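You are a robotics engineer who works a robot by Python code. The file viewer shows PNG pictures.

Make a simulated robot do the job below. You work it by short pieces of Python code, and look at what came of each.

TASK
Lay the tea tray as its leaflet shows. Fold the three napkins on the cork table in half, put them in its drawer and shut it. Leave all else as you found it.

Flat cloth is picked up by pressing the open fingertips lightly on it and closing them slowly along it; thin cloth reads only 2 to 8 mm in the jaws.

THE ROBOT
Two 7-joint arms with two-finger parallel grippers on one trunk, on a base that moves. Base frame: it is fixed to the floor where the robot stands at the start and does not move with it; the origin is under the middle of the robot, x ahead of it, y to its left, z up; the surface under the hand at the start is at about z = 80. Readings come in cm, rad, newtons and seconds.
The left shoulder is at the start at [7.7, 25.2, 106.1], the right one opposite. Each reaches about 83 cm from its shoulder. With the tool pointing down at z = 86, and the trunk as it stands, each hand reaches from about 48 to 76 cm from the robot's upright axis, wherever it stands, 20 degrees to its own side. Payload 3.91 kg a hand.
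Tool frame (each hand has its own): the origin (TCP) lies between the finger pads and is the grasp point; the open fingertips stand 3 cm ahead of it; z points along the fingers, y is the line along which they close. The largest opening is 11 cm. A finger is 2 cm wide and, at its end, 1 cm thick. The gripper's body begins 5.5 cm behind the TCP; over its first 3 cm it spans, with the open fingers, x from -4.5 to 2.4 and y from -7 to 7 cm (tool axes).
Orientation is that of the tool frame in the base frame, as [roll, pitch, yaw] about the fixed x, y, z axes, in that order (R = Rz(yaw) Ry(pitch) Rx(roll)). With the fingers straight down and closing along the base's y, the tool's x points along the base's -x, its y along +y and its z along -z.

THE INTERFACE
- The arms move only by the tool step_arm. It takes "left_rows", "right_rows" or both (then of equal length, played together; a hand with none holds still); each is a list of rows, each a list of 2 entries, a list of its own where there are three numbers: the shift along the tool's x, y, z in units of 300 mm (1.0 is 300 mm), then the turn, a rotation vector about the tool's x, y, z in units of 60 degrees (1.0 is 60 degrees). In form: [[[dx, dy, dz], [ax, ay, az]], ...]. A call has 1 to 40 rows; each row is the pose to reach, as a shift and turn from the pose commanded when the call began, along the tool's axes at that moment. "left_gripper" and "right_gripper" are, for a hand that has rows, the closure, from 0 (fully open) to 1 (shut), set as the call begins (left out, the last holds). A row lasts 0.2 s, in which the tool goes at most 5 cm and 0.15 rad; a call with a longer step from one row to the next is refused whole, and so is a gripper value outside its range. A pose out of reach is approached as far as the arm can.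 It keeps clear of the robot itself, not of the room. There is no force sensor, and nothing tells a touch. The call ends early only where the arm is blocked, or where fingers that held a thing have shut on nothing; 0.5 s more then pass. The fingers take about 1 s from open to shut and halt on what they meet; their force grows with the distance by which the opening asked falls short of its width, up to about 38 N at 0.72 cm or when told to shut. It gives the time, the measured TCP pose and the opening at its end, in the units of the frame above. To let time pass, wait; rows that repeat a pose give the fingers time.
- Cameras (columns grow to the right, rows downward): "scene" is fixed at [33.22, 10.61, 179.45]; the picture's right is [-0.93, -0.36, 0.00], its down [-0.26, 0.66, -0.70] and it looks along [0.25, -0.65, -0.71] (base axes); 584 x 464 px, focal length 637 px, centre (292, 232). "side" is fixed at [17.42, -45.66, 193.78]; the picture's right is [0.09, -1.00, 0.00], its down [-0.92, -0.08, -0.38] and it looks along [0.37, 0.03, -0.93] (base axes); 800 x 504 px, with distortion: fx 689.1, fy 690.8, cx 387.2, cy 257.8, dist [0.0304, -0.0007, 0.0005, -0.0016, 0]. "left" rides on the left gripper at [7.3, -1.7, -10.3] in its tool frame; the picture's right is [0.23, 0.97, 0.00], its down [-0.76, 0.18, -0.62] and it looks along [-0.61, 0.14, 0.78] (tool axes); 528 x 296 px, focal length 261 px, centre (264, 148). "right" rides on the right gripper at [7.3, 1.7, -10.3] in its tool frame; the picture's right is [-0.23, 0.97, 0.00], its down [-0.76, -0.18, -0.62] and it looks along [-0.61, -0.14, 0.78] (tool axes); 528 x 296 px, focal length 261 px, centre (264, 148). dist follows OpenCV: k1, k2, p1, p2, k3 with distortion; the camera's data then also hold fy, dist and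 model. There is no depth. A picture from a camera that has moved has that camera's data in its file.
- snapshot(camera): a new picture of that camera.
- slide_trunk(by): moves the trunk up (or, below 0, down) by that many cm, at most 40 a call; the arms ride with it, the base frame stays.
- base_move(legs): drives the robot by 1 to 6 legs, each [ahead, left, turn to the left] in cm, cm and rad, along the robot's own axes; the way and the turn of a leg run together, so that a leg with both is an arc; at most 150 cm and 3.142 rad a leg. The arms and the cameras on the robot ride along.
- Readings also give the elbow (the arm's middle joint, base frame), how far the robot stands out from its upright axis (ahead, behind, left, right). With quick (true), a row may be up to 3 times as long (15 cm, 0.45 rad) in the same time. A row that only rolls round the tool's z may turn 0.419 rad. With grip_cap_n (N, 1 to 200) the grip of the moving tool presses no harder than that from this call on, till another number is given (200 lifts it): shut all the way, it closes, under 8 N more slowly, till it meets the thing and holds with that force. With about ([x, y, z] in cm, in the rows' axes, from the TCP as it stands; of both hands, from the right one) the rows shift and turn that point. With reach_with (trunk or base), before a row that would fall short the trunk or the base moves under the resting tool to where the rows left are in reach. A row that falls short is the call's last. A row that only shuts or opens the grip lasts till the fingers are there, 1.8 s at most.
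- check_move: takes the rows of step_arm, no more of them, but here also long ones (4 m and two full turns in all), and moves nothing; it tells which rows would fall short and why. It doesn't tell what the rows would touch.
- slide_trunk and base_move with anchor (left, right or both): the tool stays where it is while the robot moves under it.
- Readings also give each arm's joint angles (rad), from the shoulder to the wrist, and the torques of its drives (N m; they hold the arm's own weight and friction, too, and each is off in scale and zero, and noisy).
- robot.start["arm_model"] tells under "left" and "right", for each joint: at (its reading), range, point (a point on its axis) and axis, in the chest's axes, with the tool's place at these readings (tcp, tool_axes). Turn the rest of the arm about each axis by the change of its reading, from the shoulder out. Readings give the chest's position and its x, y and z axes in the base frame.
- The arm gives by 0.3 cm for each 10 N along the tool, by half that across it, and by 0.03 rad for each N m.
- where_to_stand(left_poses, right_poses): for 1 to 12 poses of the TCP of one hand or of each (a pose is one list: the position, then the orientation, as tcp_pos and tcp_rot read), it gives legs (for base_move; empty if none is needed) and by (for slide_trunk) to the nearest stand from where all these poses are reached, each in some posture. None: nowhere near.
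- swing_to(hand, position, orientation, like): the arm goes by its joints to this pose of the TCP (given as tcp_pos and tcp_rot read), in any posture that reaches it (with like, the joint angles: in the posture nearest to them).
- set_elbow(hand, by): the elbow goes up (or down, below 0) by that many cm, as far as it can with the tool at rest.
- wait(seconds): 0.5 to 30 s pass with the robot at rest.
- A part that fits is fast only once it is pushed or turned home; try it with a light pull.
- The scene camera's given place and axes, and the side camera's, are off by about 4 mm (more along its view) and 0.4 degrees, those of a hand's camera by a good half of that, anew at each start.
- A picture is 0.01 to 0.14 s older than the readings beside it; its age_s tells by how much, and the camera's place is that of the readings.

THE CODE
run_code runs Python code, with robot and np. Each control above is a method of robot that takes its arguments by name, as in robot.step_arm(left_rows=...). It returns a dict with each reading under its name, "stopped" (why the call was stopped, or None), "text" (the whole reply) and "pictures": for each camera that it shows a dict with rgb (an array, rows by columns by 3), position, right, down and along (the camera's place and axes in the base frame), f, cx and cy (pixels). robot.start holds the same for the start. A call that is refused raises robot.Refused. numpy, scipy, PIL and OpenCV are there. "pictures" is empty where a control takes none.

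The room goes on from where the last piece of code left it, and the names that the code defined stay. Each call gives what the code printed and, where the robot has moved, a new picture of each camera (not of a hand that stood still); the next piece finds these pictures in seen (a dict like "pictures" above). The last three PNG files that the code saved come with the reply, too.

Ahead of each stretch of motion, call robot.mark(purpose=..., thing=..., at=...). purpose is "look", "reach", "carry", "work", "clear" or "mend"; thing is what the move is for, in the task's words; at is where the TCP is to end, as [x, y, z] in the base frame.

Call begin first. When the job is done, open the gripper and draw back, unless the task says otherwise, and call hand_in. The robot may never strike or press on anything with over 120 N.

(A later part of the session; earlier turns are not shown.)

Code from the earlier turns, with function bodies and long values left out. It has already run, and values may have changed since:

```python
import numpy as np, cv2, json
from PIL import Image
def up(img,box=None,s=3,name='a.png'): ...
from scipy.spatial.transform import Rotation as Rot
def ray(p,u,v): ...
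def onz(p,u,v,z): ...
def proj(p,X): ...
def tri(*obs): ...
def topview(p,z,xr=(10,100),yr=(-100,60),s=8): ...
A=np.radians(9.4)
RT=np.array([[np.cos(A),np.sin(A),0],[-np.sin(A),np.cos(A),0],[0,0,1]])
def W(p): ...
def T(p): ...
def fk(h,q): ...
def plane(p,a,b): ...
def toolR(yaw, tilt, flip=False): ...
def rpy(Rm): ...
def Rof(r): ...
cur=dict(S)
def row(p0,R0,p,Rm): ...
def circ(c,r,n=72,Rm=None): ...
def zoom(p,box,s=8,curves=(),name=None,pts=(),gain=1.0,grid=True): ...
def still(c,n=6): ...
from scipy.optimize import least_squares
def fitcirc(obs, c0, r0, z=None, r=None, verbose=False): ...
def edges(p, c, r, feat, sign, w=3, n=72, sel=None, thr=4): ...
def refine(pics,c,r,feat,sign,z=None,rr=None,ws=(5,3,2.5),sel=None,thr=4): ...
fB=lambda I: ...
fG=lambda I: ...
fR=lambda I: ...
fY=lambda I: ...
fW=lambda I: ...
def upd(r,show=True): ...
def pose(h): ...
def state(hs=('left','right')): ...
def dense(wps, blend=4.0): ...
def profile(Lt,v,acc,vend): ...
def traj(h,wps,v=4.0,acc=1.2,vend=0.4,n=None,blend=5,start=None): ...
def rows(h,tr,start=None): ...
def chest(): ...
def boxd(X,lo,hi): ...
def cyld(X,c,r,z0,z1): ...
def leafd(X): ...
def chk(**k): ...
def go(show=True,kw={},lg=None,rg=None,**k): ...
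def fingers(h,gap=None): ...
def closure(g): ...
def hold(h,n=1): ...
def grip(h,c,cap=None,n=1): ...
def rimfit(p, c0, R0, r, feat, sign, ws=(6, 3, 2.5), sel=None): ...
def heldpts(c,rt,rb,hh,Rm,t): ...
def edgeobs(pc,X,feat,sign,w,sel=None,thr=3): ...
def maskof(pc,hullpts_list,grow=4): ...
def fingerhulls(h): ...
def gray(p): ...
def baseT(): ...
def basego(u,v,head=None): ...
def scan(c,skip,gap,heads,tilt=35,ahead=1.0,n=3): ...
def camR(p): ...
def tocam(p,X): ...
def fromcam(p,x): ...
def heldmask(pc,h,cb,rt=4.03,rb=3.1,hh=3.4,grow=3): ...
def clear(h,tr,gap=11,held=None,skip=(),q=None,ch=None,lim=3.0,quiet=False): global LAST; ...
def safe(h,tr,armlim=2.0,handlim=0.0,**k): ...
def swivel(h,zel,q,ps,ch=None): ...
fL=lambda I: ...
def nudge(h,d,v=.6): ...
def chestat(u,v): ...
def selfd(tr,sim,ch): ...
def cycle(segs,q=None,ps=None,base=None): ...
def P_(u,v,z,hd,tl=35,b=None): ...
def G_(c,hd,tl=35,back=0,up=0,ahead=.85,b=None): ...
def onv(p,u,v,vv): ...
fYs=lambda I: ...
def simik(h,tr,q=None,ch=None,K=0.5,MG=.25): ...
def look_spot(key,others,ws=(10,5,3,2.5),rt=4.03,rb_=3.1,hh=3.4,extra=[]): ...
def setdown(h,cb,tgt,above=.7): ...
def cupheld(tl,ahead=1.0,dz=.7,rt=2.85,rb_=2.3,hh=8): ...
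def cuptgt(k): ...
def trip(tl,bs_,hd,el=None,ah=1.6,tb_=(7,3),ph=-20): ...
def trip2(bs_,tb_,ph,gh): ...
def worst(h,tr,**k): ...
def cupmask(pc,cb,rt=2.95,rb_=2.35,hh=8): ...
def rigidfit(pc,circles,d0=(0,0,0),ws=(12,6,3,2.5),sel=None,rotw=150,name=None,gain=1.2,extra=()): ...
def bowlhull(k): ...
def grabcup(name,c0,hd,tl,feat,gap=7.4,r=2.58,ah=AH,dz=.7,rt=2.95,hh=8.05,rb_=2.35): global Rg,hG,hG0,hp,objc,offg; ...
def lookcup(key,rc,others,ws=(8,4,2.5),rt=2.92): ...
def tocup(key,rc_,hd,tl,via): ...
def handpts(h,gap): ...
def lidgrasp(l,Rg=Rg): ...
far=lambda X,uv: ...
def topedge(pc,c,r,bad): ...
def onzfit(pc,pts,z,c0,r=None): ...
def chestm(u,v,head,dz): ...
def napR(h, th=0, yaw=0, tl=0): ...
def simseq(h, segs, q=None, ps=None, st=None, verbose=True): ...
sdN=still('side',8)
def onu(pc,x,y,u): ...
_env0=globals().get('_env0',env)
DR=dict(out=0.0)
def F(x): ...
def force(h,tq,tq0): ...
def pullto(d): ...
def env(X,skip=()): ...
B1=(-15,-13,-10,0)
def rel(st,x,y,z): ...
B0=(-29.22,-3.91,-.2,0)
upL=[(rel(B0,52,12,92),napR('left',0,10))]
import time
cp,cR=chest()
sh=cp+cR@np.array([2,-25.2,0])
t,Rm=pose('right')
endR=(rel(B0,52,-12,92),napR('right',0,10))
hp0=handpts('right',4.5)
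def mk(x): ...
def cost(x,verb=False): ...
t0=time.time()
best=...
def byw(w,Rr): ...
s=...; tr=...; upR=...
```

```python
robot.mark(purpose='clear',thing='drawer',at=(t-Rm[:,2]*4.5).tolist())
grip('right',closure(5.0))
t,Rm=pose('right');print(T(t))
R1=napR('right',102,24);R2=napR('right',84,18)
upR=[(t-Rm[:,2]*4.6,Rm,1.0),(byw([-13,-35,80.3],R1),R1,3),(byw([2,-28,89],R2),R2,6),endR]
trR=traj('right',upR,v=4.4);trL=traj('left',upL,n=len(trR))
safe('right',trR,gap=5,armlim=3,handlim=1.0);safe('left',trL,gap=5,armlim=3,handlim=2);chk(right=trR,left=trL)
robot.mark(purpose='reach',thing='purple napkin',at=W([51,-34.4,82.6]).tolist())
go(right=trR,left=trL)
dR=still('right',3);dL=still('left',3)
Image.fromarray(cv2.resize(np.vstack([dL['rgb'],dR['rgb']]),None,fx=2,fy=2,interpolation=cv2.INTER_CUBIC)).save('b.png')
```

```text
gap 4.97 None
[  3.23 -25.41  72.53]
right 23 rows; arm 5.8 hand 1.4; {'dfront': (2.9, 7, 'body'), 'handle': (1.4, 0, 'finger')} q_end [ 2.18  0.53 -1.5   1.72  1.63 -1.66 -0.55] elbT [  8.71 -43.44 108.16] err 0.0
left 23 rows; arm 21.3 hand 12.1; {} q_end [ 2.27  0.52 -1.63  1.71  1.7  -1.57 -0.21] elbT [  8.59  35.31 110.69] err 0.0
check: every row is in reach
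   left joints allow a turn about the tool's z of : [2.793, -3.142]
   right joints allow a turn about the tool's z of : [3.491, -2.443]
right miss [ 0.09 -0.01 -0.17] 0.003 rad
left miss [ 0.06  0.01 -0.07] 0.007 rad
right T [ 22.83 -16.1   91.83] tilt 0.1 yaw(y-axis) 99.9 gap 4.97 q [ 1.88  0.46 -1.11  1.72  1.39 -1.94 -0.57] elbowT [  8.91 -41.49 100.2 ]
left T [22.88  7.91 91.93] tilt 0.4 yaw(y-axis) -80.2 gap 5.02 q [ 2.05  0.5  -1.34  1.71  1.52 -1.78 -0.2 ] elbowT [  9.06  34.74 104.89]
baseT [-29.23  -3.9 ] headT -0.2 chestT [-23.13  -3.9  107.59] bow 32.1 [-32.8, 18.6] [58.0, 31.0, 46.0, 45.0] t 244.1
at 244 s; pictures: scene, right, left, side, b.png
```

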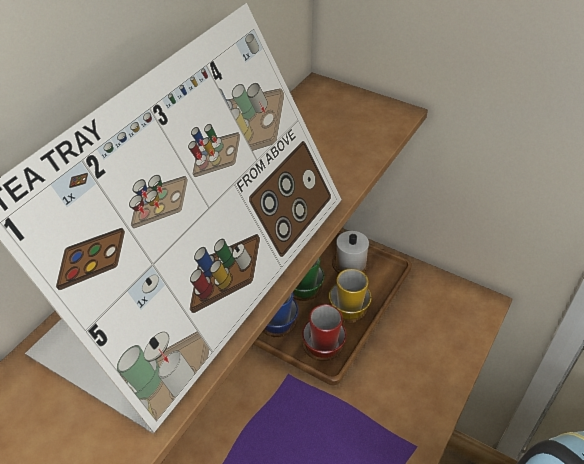

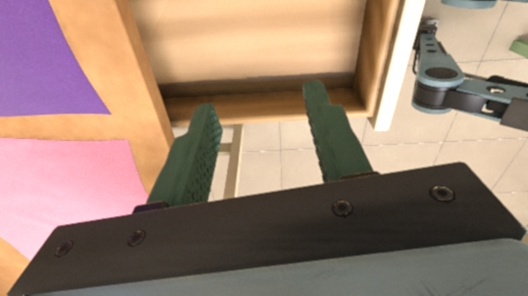

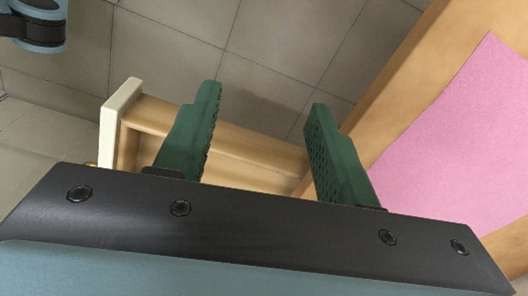

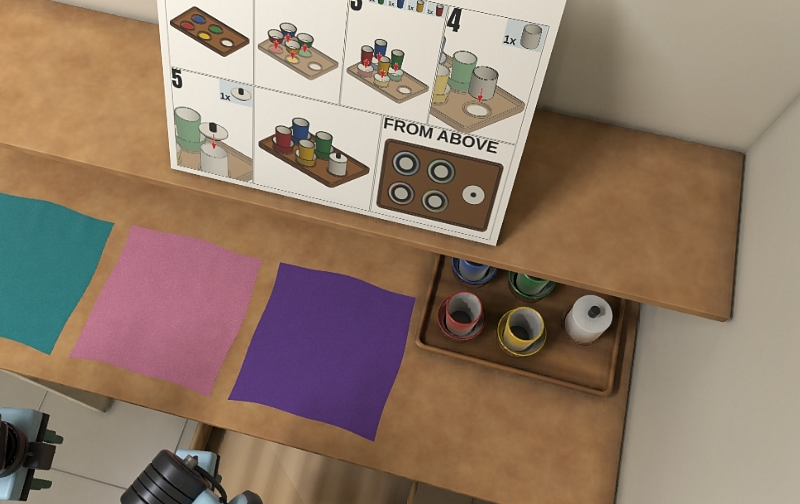

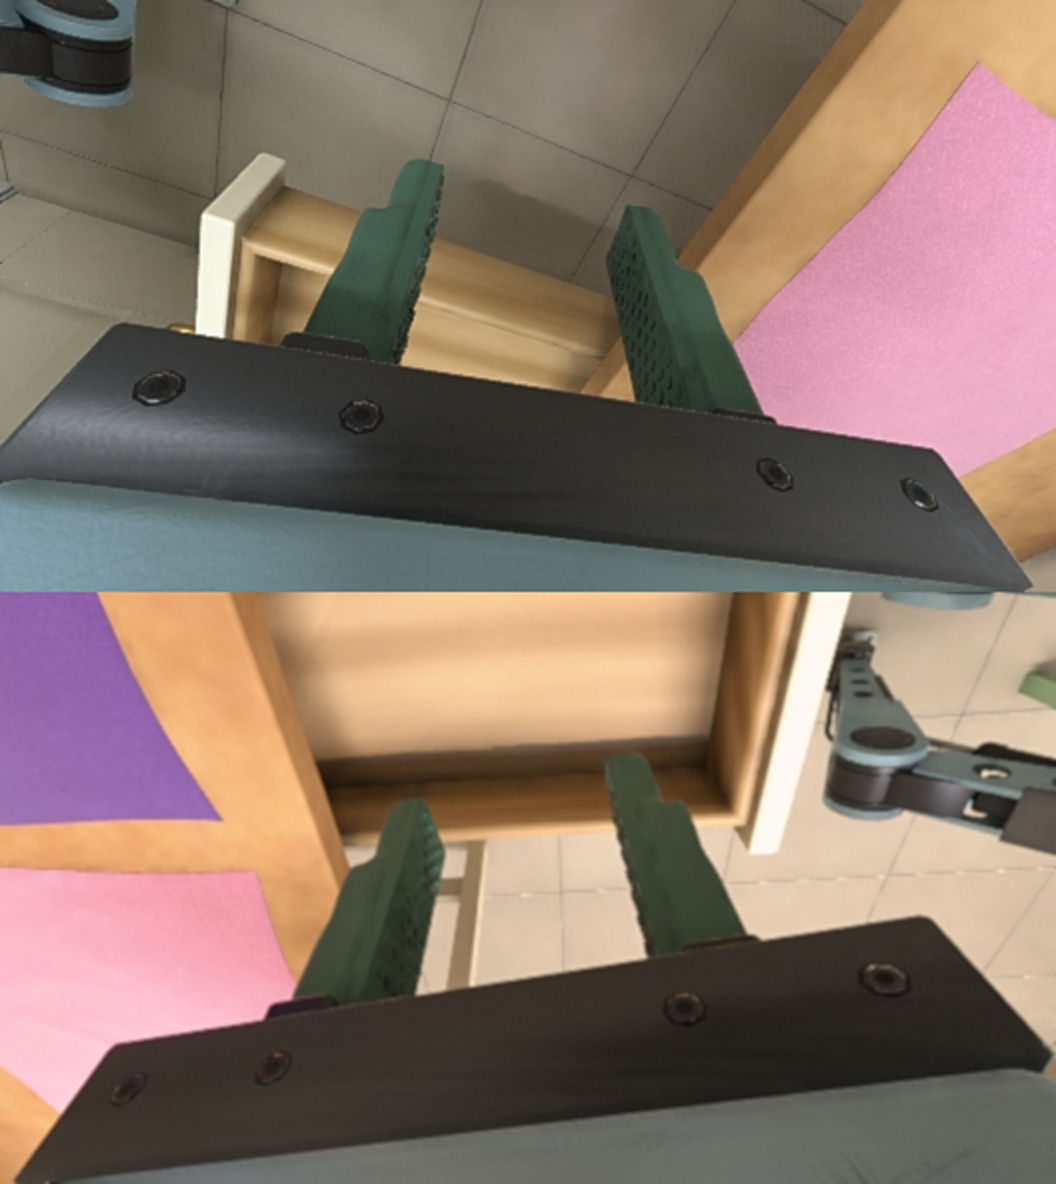

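```python
zoom(dL,(0,0,200,190),6,[],name='a.png',gain=1.2);zoom(dR,(320,0,528,150),6,[],name='b.png',gain=.9)
for nm,a,b in[('panel top outer',(101.3,107),(388.5,130)),('panel top inner',(117,111),(375,130.5)),('inner corner top',(127,124.5),(367,113)),('pink near left',(488.5,31.5),None),('pink near right',None,(128,140)),('purple near left',None,(110.5,114.5))]:
    if a and b: X,e=tri((dL,*a),(dR,*b));print(nm,T(X),e)
    else: print(nm,T(onz(dL if a else dR,*(a or b),79.8)))
for z in[69,69.5,70,70.5]: print(z,T(onz(dR,353,88,z)),T(onz(dR,190,97,z)),T(onz(dR,365,10,z)))
```

```text
panel top outer [ 8.95 -5.31 76.82] [0.26, 0.26]
panel top inner [10.51 -5.25 76.72] [0.29, 0.29]
inner corner top [11.54 -7.26 76.02] [0.23, 0.23]
pink near left [39.09 16.68 79.8 ]
pink near right [37.77 -7.65 79.8 ]
purple near left [ 38.31 -10.85  79.8 ]
69 [10.99 -6.97 69.  ] [33.66 -6.87 69.  ] [ 11.14 -16.64  69.  ]
69.5 [11.16 -7.22 69.5 ] [33.49 -7.12 69.5 ] [ 11.31 -16.74  69.5 ]
70 [11.33 -7.47 70.  ] [33.32 -7.37 70.  ] [ 11.48 -16.84  70.  ]
70.5 [11.51 -7.72 70.5 ] [33.15 -7.62 70.5 ] [ 11.65 -16.95  70.5 ]
at 244 s; pictures: a.png, b.png
```

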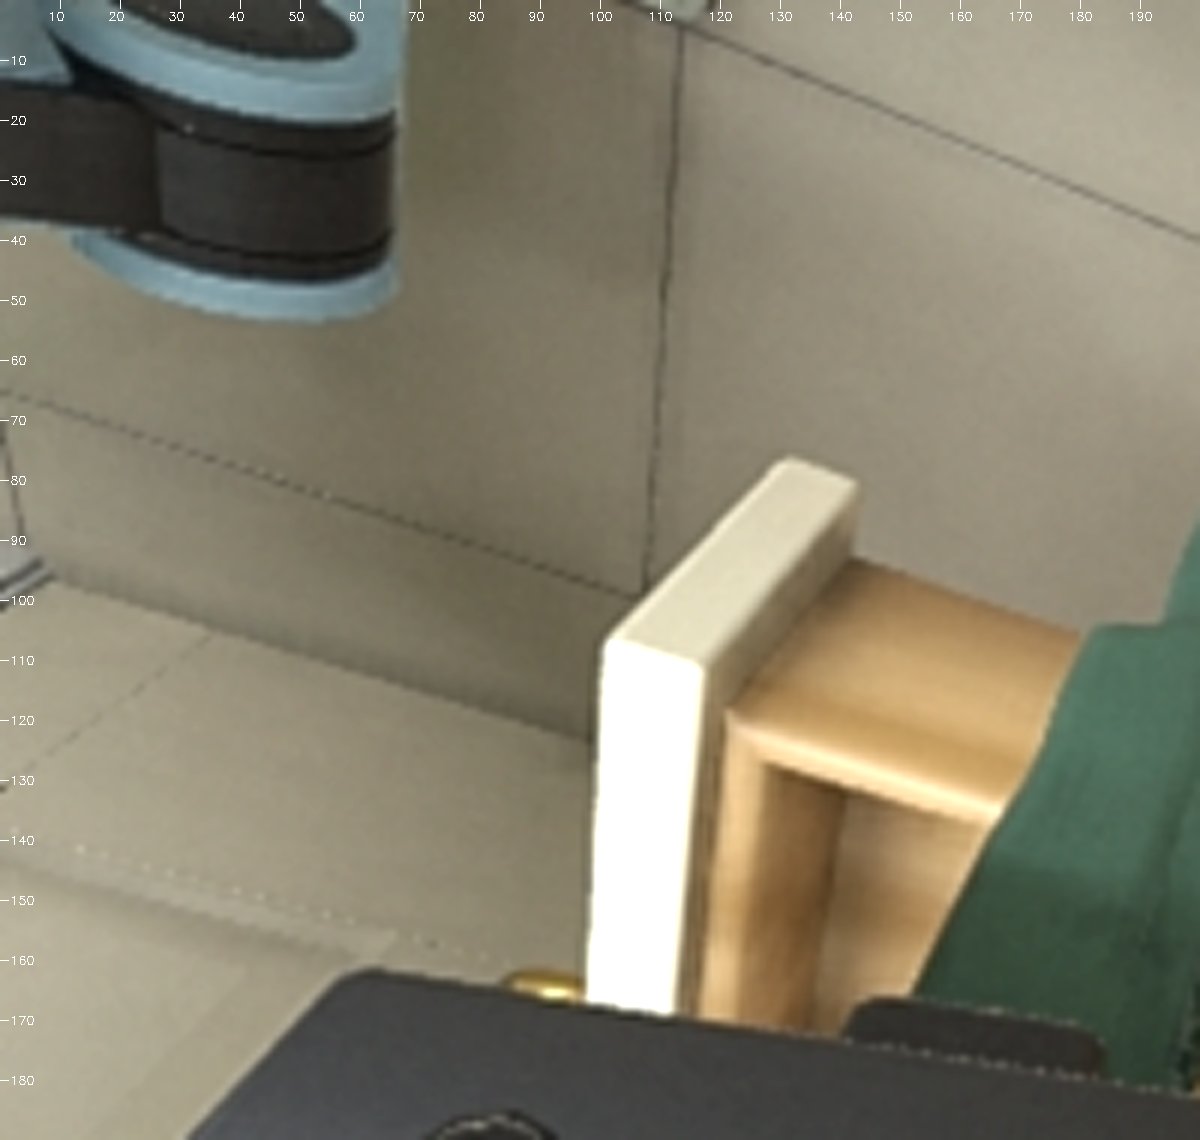

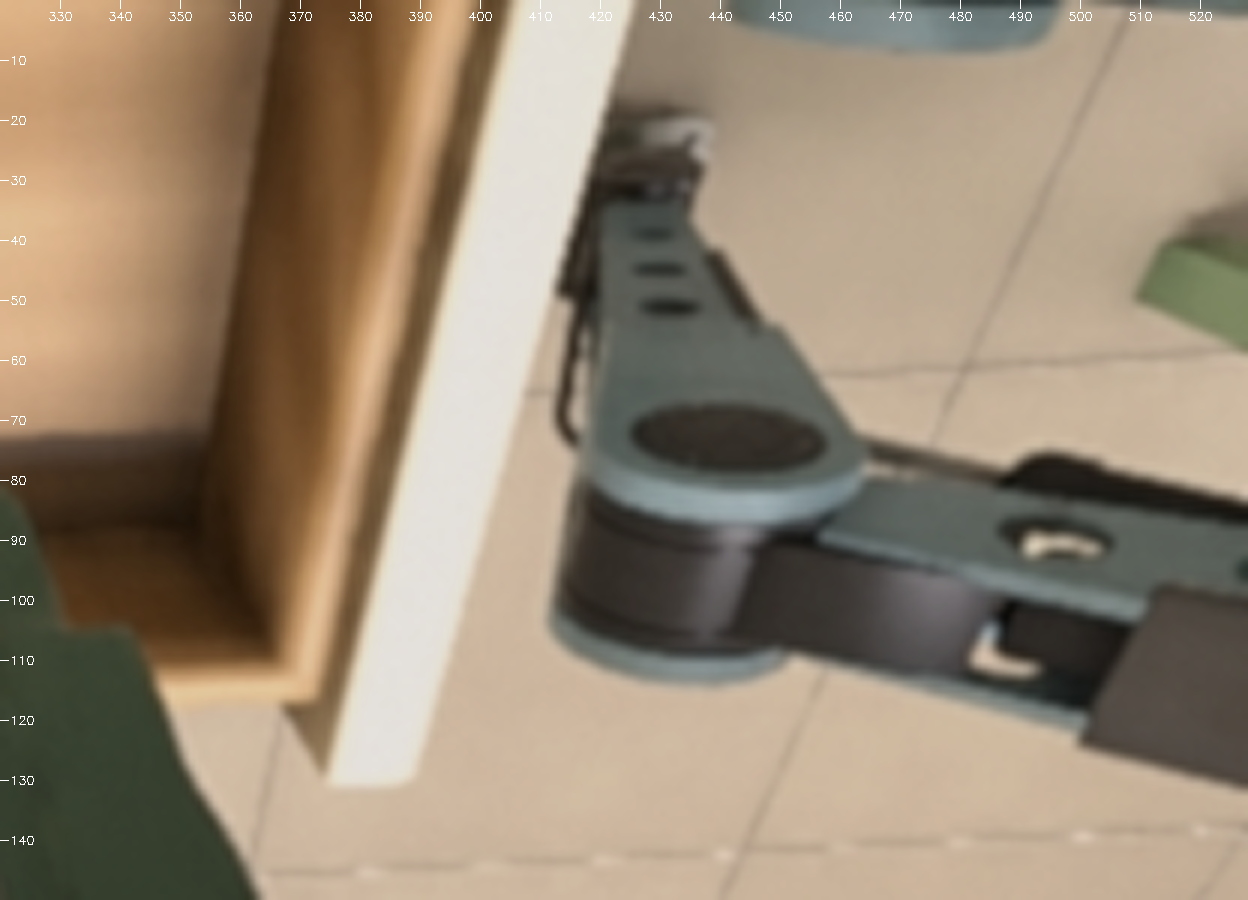

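```python
b=cur['robot x, y, heading'];Rb=Rot.from_euler('z',b[2]).as_matrix();ob=np.array([b[0],b[1],0])
def ony(pc,px,y):
    o,d=ray(pc,*px);o=Rb.T@(np.array(o)-ob);d=Rb.T@d;return np.round(o+d*(y-o[1])/d[1],1)
for w in[2.5,3,3.5,4,4.5]:
    print(w,'plate',ony(dR,(512,98),-w),ony(dR,(500,124),w),'| pivot',ony(dR,(441,73),-w),'knee front',ony(dR,(418,74),-w),'knee top',ony(dR,(436,114),w),'L: front',ony(dL,(68,3),w),'top',ony(dL,(50,53),-w))
```

```text
2.5 plate [21.6 -2.5 72.9] [19.5  2.5 71.4] | pivot [25.9 -2.5 64.6] knee front [29.3 -2.5 64.5] knee top [26.6  2.5 68. ] L: front [27.5  2.5 62.1] top [28.2 -2.5 67.7]
3 plate [22.5 -3.  73.8] [18.7  3.  70.7] | pivot [26.7 -3.  65.7] knee front [29.9 -3.  65.6] knee top [26.1  3.  67.3] L: front [28.2  3.  63.3] top [27.7 -3.  66.8]
3.5 plate [23.3 -3.5 74.6] [18.   3.5 70. ] | pivot [27.4 -3.5 66.8] knee front [30.6 -3.5 66.7] knee top [25.5  3.5 66.5] L: front [28.8  3.5 64.5] top [27.2 -3.5 66. ]
4 plate [24.2 -4.  75.5] [17.3  4.  69.3] | pivot [28.2 -4.  67.9] knee front [31.2 -4.  67.8] knee top [24.9  4.  65.7] L: front [29.5  4.  65.8] top [26.7 -4.  65.2]
4.5 plate [25.1 -4.5 76.3] [16.6  4.5 68.6] | pivot [28.9 -4.5 69. ] knee front [31.9 -4.5 68.9] knee top [24.4  4.5 64.9] L: front [30.2  4.5 67. ] top [26.2 -4.5 64.4]
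at 244 s; pictures: none, as the robot has not moved
```

```python
B1=(-14.5,-12.5,-10,0)
t0=cur['time'];r=basego(*B1[:3]);print(r['stopped'],cur['time']-t0)
dR=still('right',3);dL=still('left',3);sd=still('side',4)
Image.fromarray(cv2.resize(np.vstack([dL['rgb'],dR['rgb']]),None,fx=2,fy=2,interpolation=cv2.INTER_CUBIC)).save('b.png')
```

```text
left T [38.73 -9.66 91.96] tilt 0.4 yaw(y-axis) -90.1 gap 5.02 q [ 2.05  0.5  -1.34  1.71  1.53 -1.78 -0.2 ] elbowT [ 29.78  19.14 104.91]
right T [ 34.57 -33.32  91.92] tilt 0.1 yaw(y-axis) 90.1 gap 4.97 q [ 1.88  0.46 -1.11  1.72  1.39 -1.94 -0.57] elbowT [ 16.53 -55.92 100.21]
baseT [-14.32 -12.58] headT -9.8 chestT [ -8.62 -13.44 107.59] bow 32.1 [-32.8, 18.6] [58.0, 31.0, 46.0, 45.0] t 246.2
None 2.0999999999999943
at 246 s; pictures: scene, right, left, side, b.png
```

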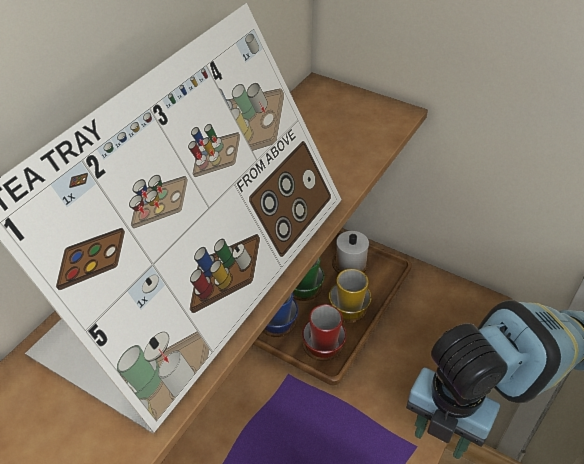

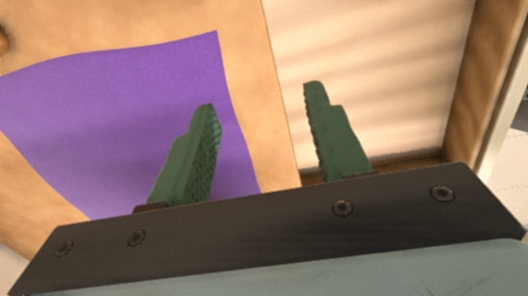

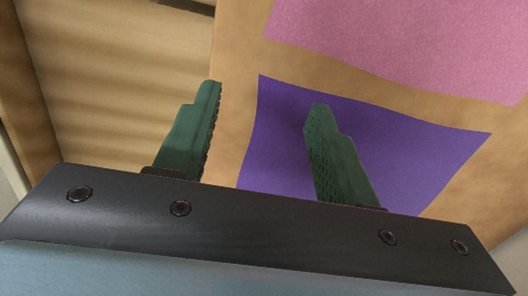

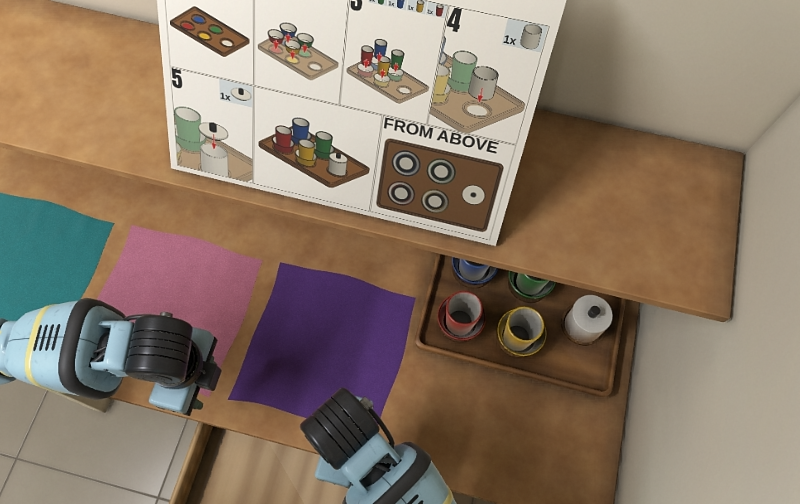

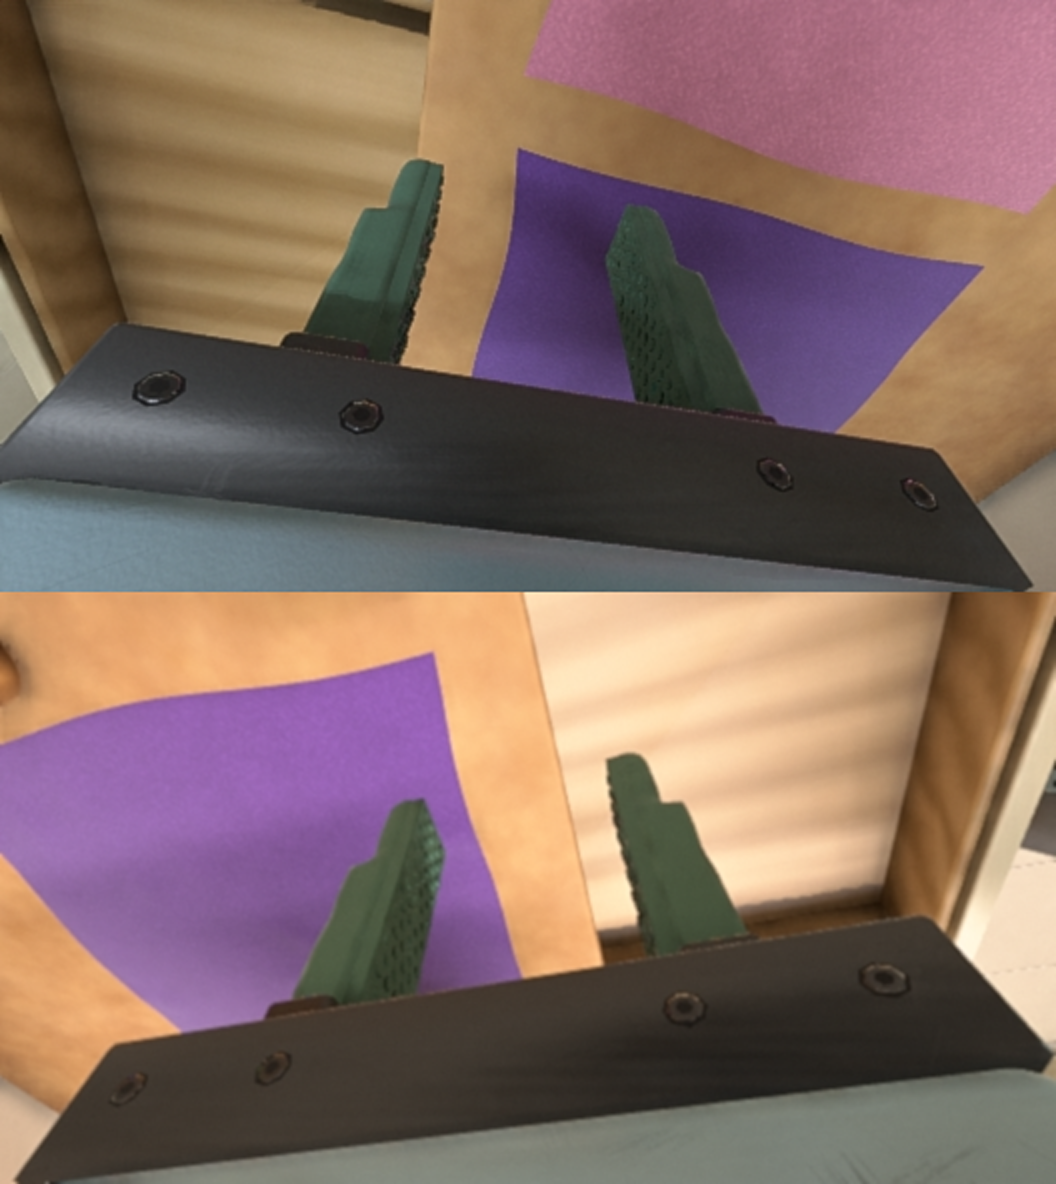

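```python
from scipy.spatial import cKDTree
from scipy.ndimage import gaussian_filter
def napfeat(rgb,col):
    r,g,b=[rgb[...,i].astype(float)+4 for i in range(3)]
    if col=='purple': return (b-np.maximum(r*.9,g))/(r+g+b)*3
    if col=='pink': return np.minimum((b-g*.86)/(r+g+b)*6,(r-b*1.0)/(r+g+b)*6+.15)
    if col=='teal': return (np.minimum(g,b)-r*1.35)/(r+g+b)*3
def outline(pc,col,seed,excl=(),up=4,thr=0.0):
    rgb=cv2.resize(pc['rgb'],None,fx=up,fy=up,interpolation=cv2.INTER_CUBIC)
    m=(gaussian_filter(napfeat(rgb,col),up*.6)>thr).astype(np.uint8)
    n,lab=cv2.connectedComponents(m);s=(proj(pc,W(seed))[0]*up).astype(int)
    k=lab[np.clip(s[1],0,m.shape[0]-1),np.clip(s[0],0,m.shape[1]-1)]
    if k==0: k=1+np.argmax(np.bincount(lab.ravel())[1:])
    cs,_=cv2.findContours((lab==k).astype(np.uint8),cv2.RETR_EXTERNAL,cv2.CHAIN_APPROX_NONE);c=(max(cs,key=len)[:,0,:]+.5)/up
    H_,W_=pc['rgb'].shape[:2];ok=(c[:,0]>1.5)&(c[:,0]<W_-1.5)&(c[:,1]>1.5)&(c[:,1]<H_-1.5)
    return c[ok][::3]
def flat(pc,c,z): 
    o=np.array(pc['position']);D=np.array([ray(pc,*p)[1] for p in c]);return (o+D*((z-o[2])/D[:,2])[:,None])@RT
REF={}
for col,seed in[('purple',[51,-24,79.9]),('pink',[51,4,79.9]),('teal',[51,24,79.9])]:
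    c=outline(sdN,col,seed);REF[col]=flat(sdN,c,79.9)[:,:2]
import PIL.ImageDraw as ID
def plotxy(sets,box=(30,70,-45,50),s=12,name='a.png'):
    im=np.full((int((box[1]-box[0])*s),int((box[3]-box[2])*s),3),255,np.uint8)
    for u in range(int(box[0]),int(box[1]),5): cv2.line(im,(0,int((box[1]-u)*s)),(im.shape[1],int((box[1]-u)*s)),(220,220,220),1);cv2.putText(im,str(u),(2,int((box[1]-u)*s)-2),0,.4,(0,0,0),1)
    for v in range(int(box[2]),int(box[3]),5): cv2.line(im,(int((box[3]-v)*s),0),(int((box[3]-v)*s),im.shape[0]),(220,220,220),1);cv2.putText(im,str(v),(int((box[3]-v)*s)+2,12),0,.4,(0,0,0),1)
    for P,cl in sets:
        for u,v in P[:,:2]: cv2.circle(im,(int((box[3]-v)*s),int((box[1]-u)*s)),1,cl,-1)
    Image.fromarray(im).save(name)
def handmask(h,pc):
    sel=maskof(pc,fingerhulls(h),9)
    rail=(lambda x,y: y<min(160+ (x-60)*(.16),400)-4 if h=='left' else y<(160+(465-x)*.16)-4)
    return lambda p: sel(None,p) and (rail(*p) or (p[0]<25 if h=='left' else p[0]>503))
def register(h,pc,col,seed,ref=None,fixz=None):
    ref=REF[col] if ref is None else ref;ok=handmask(h,pc);c=np.array([p for p in outline(pc,col,seed) if ok(p)])
    o=np.array(pc['position'])@RT;D=np.array([ray(pc,*p)[1] for p in c])@RT;tree=cKDTree(ref);c0=ref.mean(0)
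    k=np.array([tree.query(p,7)[1] for p in ref]);N=np.array([np.linalg.svd(ref[i]-ref[i].mean(0))[2][1] for i in k])
    def back(x):
        z=x[2] if fixz is None else fixz;X=(o+D*((z-o[2])/D[:,2])[:,None])[:,:2]-x[:2]-c0;a=-x[3]
        return X@np.array([[np.cos(a),np.sin(a)],[-np.sin(a),np.cos(a)]])+c0
    x=np.array([0,0,79.8,0.])
    for it in range(12):
        d,i=tree.query(back(x));g=d<max(2.0-.25*it,.5)
        s=least_squares(lambda x:np.r_[np.sum((back(x)-ref[i])*N[i],1)[g],(x[2]-79.8)*.05,x[3]*3],x,loss='soft_l1',f_scale=.08);x=s.x
    print(h,col,'du %.2f dv %.2f z %.2f yaw %.2f'%(*x[:3],np.degrees(x[3])),'med %.3f'%np.median(np.abs(s.fun)),g.sum(),len(g))
    a=x[3];fwd=lambda P:(np.array(P)-c0)@np.array([[np.cos(a),np.sin(a)],[-np.sin(a),np.cos(a)]])+c0+x[:2]
    return fwd,x,back(x)
fl,xl,bl=register('left',dL,'purple',[55,-20,79.9]);fr,xr,br=register('right',dR,'purple',[50,-30,79.9])
plotxy([(REF['purple'],(120,0,160)),(REF['pink'],(255,100,150)),(REF['teal'],(0,150,150)),(bl,(0,200,0)),(br,(255,140,0))])
```

```text
left purple du 0.18 dv 0.24 z 80.03 yaw 0.10 med 0.012 454 454
right purple du -0.39 dv 0.73 z 79.78 yaw 0.64 med 0.013 591 591
at 246 s; pictures: a.png
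```

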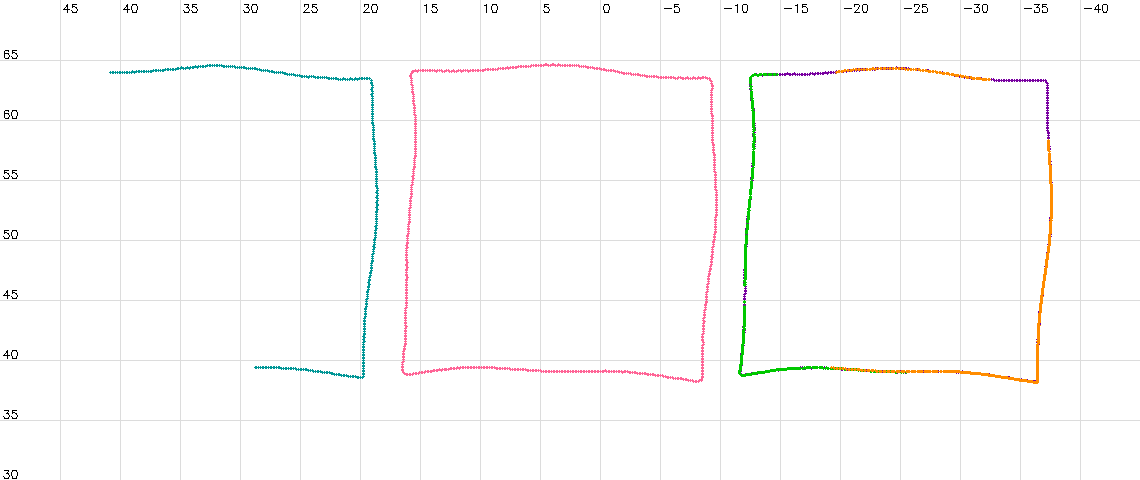

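```python
def midpts(col,inset=2.3):
    P=REF[col];out=[]
    for s in(1,-1):
        m=P[np.abs(P[:,0]-51.3)<1.5];e=m[:,1][(m[:,1]-P[:,1].mean())*s>0].mean();v=e-s*inset
        q=P[np.abs(P[:,1]-v)<.6];out.append(np.array([(q[q[:,0]<45,0].mean()+q[q[:,0]>58,0].mean())/2+.08,v]))
    return out
pl,pr=midpts('purple');print(pl,pr,fl(pl),fr(pr))
YW=-1.3
trL=traj('left',[(W([*fl(pl),89]),napR('left',0,YW),3),(W([*fl(pl),85.3]),napR('left',0,YW))],v=3.5)
trR=traj('right',[(W([*fr(pr),89]),napR('right',0,YW),3),(W([*fr(pr),85.1]),napR('right',0,YW))],v=3.5)
n=max(len(trL),len(trR))
trL=traj('left',[(W([*(fl(pl)-[1.5,0]),88]),napR('left',0,YW),3),(W([*fl(pl),85.3]),napR('left',0,YW))],n=n)
trR=traj('right',[(W([*(fr(pr)-[1.5,0]),88]),napR('right',0,YW),3),(W([*fr(pr),85.1]),napR('right',0,YW))],n=n)
safe('left',trL,gap=5,armlim=3,handlim=1.5);safe('right',trR,gap=5,armlim=3,handlim=1.5);chk(left=trL,right=trR)
go(left=trL,right=trR)
def both(n=3,name='b.png',s=2):
    global dL,dR
    dR=still('right',n);dL=still('left',n)
    Image.fromarray(cv2.resize(np.vstack([dL['rgb'],dR['rgb']]),None,fx=s,fy=s,interpolation=cv2.INTER_CUBIC)).save(name)
both()
fl,xl,bl=register('left',dL,'purple',[51,-17,79.9]);fr,xr,br=register('right',dR,'purple',[51,-33,79.9])
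print(fl(pl),fr(pr));print(np.round(cur['left_joint torques'],1),np.round(cur['right_joint torques'],1))
```

```text
[ 51.54 -14.58] [ 50.89 -35.26] [ 51.7  -14.34] [ 50.61 -34.52]
left 9 rows; arm 5.0 hand 2.6; {'table': (2.6, 8, 'finger')} q_end [ 2.11  0.17 -1.61  0.92  1.58 -1.52 -0.68] elbT [ 30.61   8.17 105.71] err 0.0
right 9 rows; arm 5.4 hand 2.4; {'table': (2.4, 8, 'finger')} q_end [ 2.09  0.11 -1.58  0.72  1.55 -1.54 -1.11] elbT [ 21.55 -44.87 105.22] err 0.0
check: every row is in reach
   left joints allow a turn about the tool's z of : [2.269, -3.665]
   right joints allow a turn about the tool's z of : [4.189, -1.745]
left miss [-0.03 -0.01 -0.04] 0.003 rad
right miss [ 0.02 -0.02 -0.05] 0.003 rad
left T [ 51.67 -14.34  85.26] tilt 0.1 yaw(y-axis) -91.2 gap 5.02 q [ 2.01  0.17 -1.4   0.92  1.39 -1.62 -0.68] elbowT [ 30.48   8.08 103.1 ]
right T [ 50.63 -34.54  85.05] tilt 0.1 yaw(y-axis) 88.6 gap 4.97 q [ 2.02  0.11 -1.36  0.73  1.35 -1.61 -1.11] elbowT [ 21.52 -44.79 103.31]
baseT [-14.3  -12.58] headT -9.8 chestT [ -8.58 -13.45 107.57] bow 32.1 [-32.8, 18.6] [74.0, 31.0, 36.0, 33.0] t 248.3
left purple du 0.14 dv 0.49 z 80.12 yaw 0.01 med 0.013 794 794
right purple du -0.39 dv 0.43 z 79.81 yaw 0.95 med 0.014 850 850
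[ 51.68 -14.09] [ 50.67 -34.83]
[16.8  0.7  4.9  0.  -0.  -0.2  0.2] [21.5  0.2  5.2  1.7 -0.1 -0.   0. ]
at 248 s; pictures: scene, right, left, side, b.png
```

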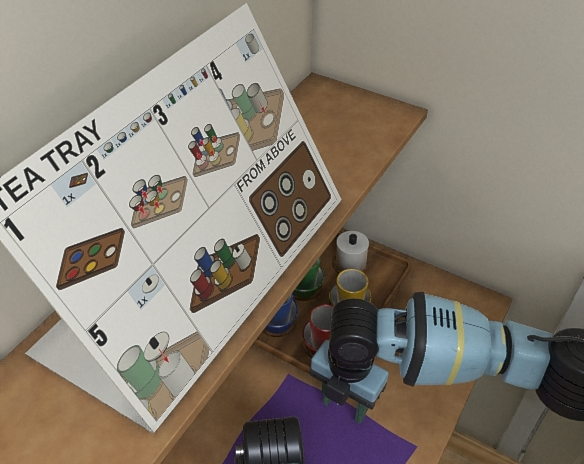

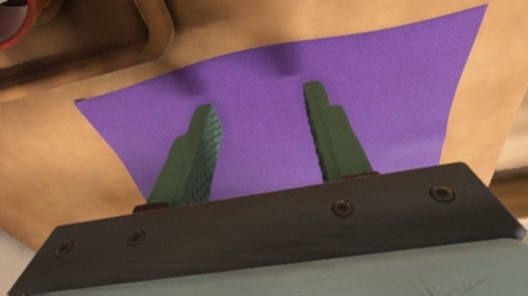

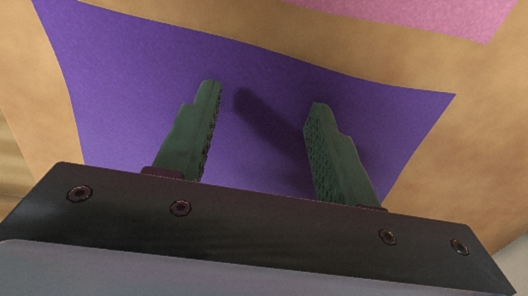

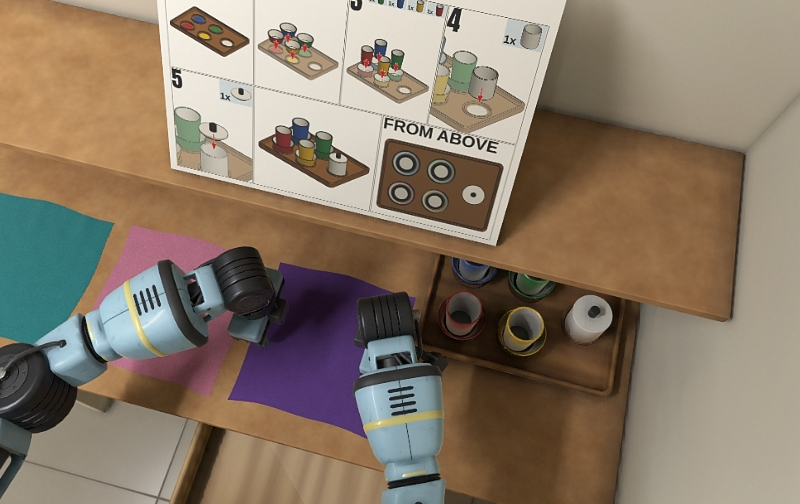

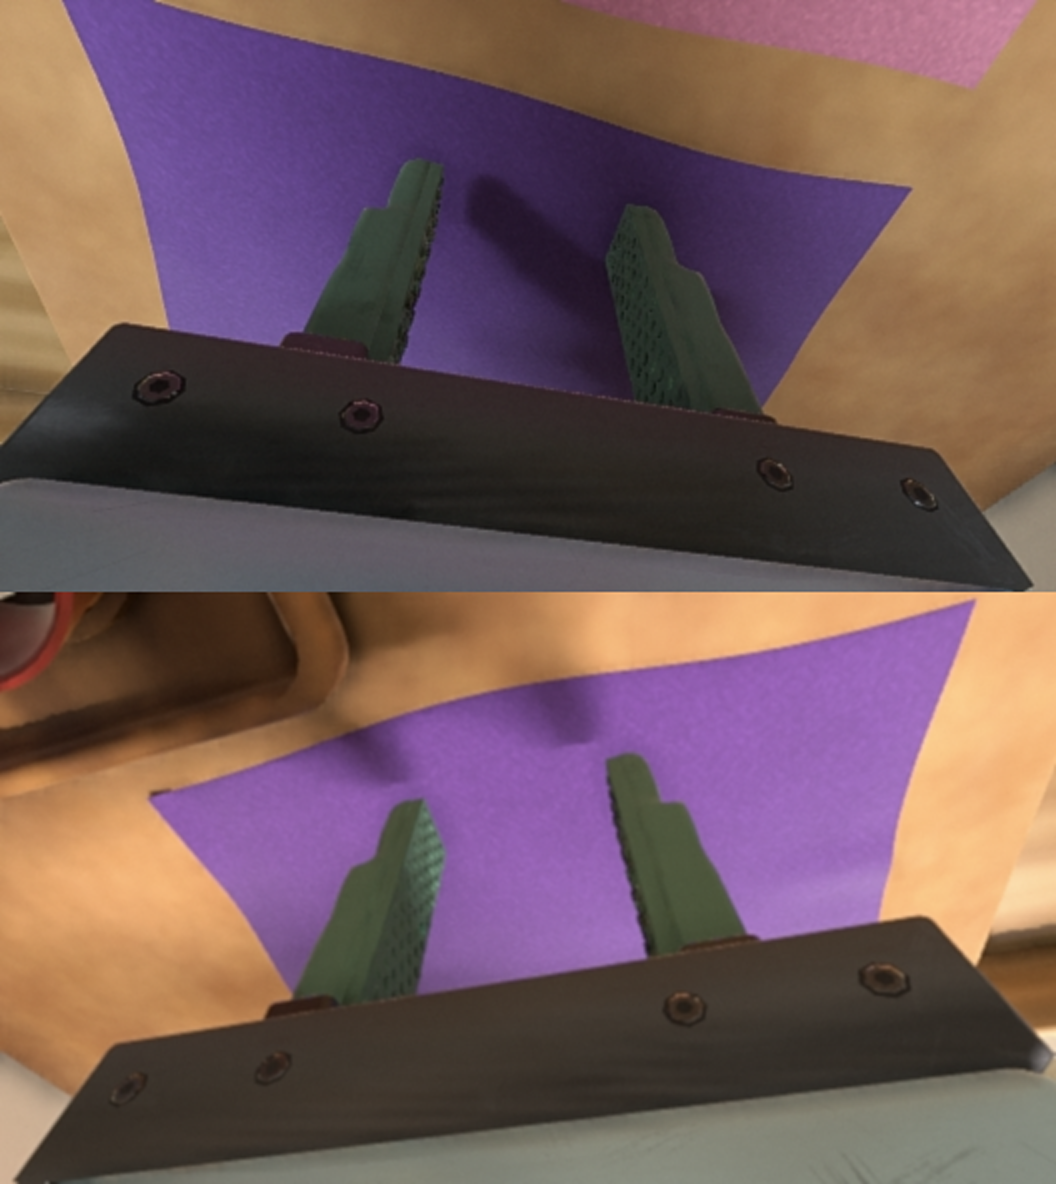

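```python
a=zoom(dL,(190,70,350,150),7,[],gain=1.6);b_=zoom(dR,(180,70,340,150),7,[],gain=1.4);Image.fromarray(np.vstack([a,b_])).save('a.png')
def tipcal(h,pc,pts):
    t,Rm=pose(h)
    for px,x in pts:
        o,d=ray(pc,*px);o=Rm.T@(np.array(o)-t);d=Rm.T@d;print(h,px,np.round(o+d*(x-o[0])/d[0],2),'at z=2.9',np.round(o+d*(2.9-o[2])/d[2],2))
tipcal('left',dL,[((221.7,82),1),((313,102.5),1),((303,129),-1)]);tipcal('right',dR,[((212,103),1),((303,84),1),((222.5,129.5),-1)])
```

```text
left (221.7, 82) [ 1.   -2.52  3.02] at z=2.9 [ 1.06 -2.51  2.9 ]
left (313, 102.5) [1.   2.66 2.91] at z=2.9 [1.01 2.65 2.9 ]
left (303, 129) [-1.    2.76  3.15] at z=2.9 [-0.84  2.68  2.9 ]
right (212, 103) [ 1.   -2.68  2.66] at z=2.9 [ 0.89 -2.76  2.9 ]
right (303, 84) [1.   2.43 2.63] at z=2.9 [0.87 2.44 2.9 ]
right (222.5, 129.5) [-1.   -2.77  2.92] at z=2.9 [-0.98 -2.76  2.9 ]
at 248 s; pictures: a.png
```

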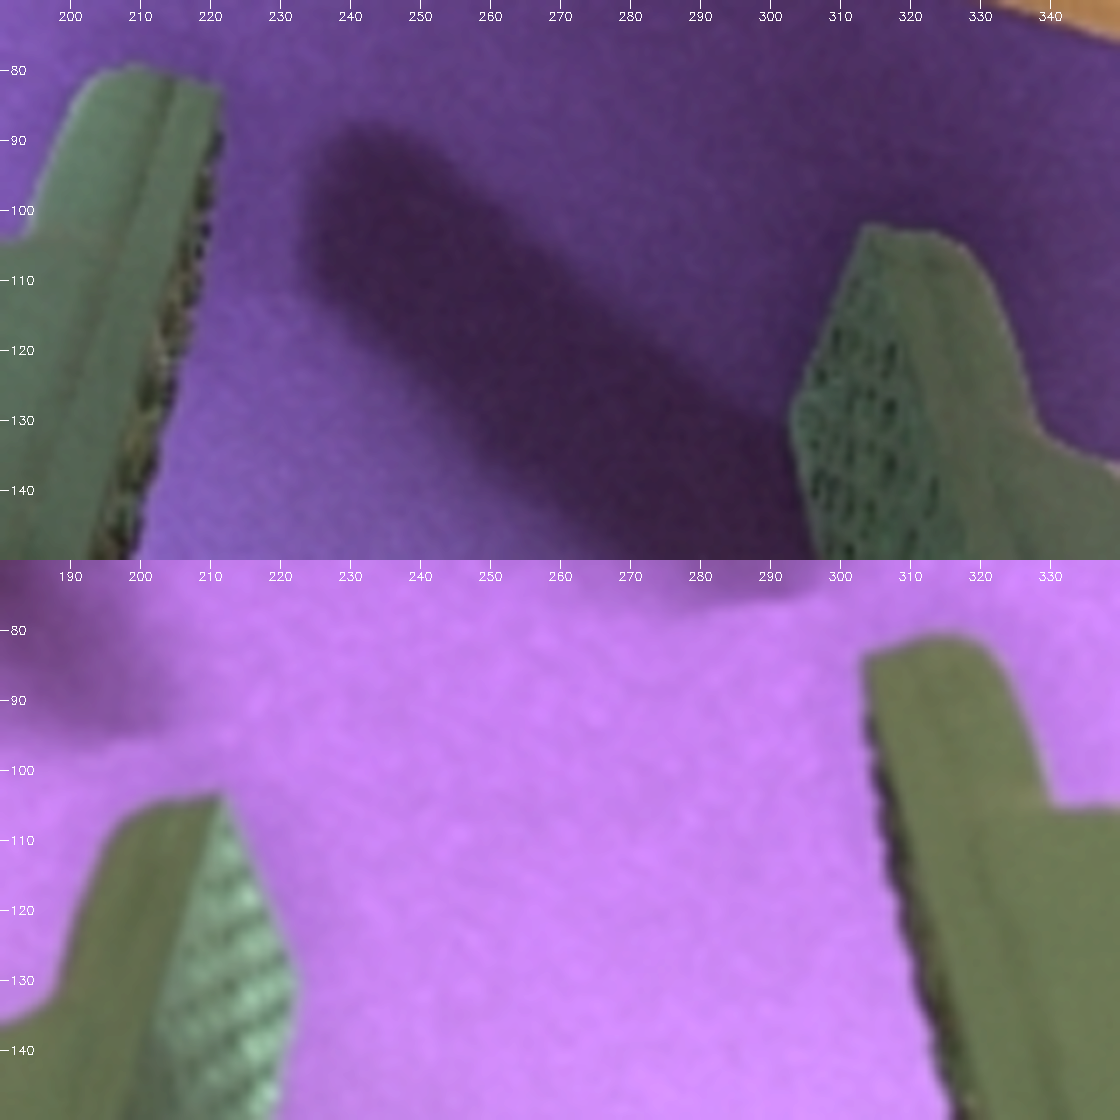

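```python
CMD={h:pose(h) for h in('left','right')}
def go2(trs,lg=None,rg=None,kw={},show=True):
    # rows counted from the last commanded poses
    a={h+'_rows':rows(h,t,start=CMD[h]) for h,t in trs.items()}
    if lg is not None:a['left_gripper']=lg
    if rg is not None:a['right_gripper']=rg
    r=upd(robot.step_arm(**a,**kw),show=False)
    if r['stopped']: print('STOPPED',r['stopped'])
    for k in r:
        if 'reach' in k or 'short' in k or 'stopped in' in k: print(k,r[k])
    for h,t in trs.items():
        CMD[h]=t[-1];p,Rm=pose(h)
        if show: print(h,'at',T(p),'lag',T(p-t[-1][0]),'%.3f rad'%Rot.from_matrix(Rm.T@t[-1][1]).magnitude(),'gap',cur[h+'_finger_gap'],'tq',np.round(cur[h+'_joint torques'],1))
    return r
def tr2(wl,wr,**k):
    n=max(len(traj('left',wl,start=CMD['left'],**k)),len(traj('right',wr,start=CMD['right'],**k)))
    return {'left':traj('left',wl,start=CMD['left'],n=n,**k),'right':traj('right',wr,start=CMD['right'],n=n,**k)}
CMD={'left':trL[-1],'right':trR[-1]}
gl=fl(pl)-[.07,0];gr=fr(pr)-[.14,0];RL=napR('left',0,YW);RR=napR('right',0,YW)
trs=tr2([(W([*gl,84]),RL,.5),(W([*gl,82.9]),RL)],[(W([*gr,83.6]),RR,.5),(W([*gr,82.4]),RR)],v=.8,vend=.2)
go2(trs);both()
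```

```text
left at [ 51.54 -14.12  83.07] lag [-0.07 -0.03  0.17] 0.005 rad gap 5.02 tq [15.1 -0.3  3.8 -1.  -0.1 -0.2  0.2]
right at [ 50.51 -34.83  82.64] lag [-0.02 -0.    0.24] 0.004 rad gap 4.94 tq [18.3 -1.   4.4  1.  -0.  -0.1 -0. ]
at 249 s; pictures: scene, right, left, side, b.png
```

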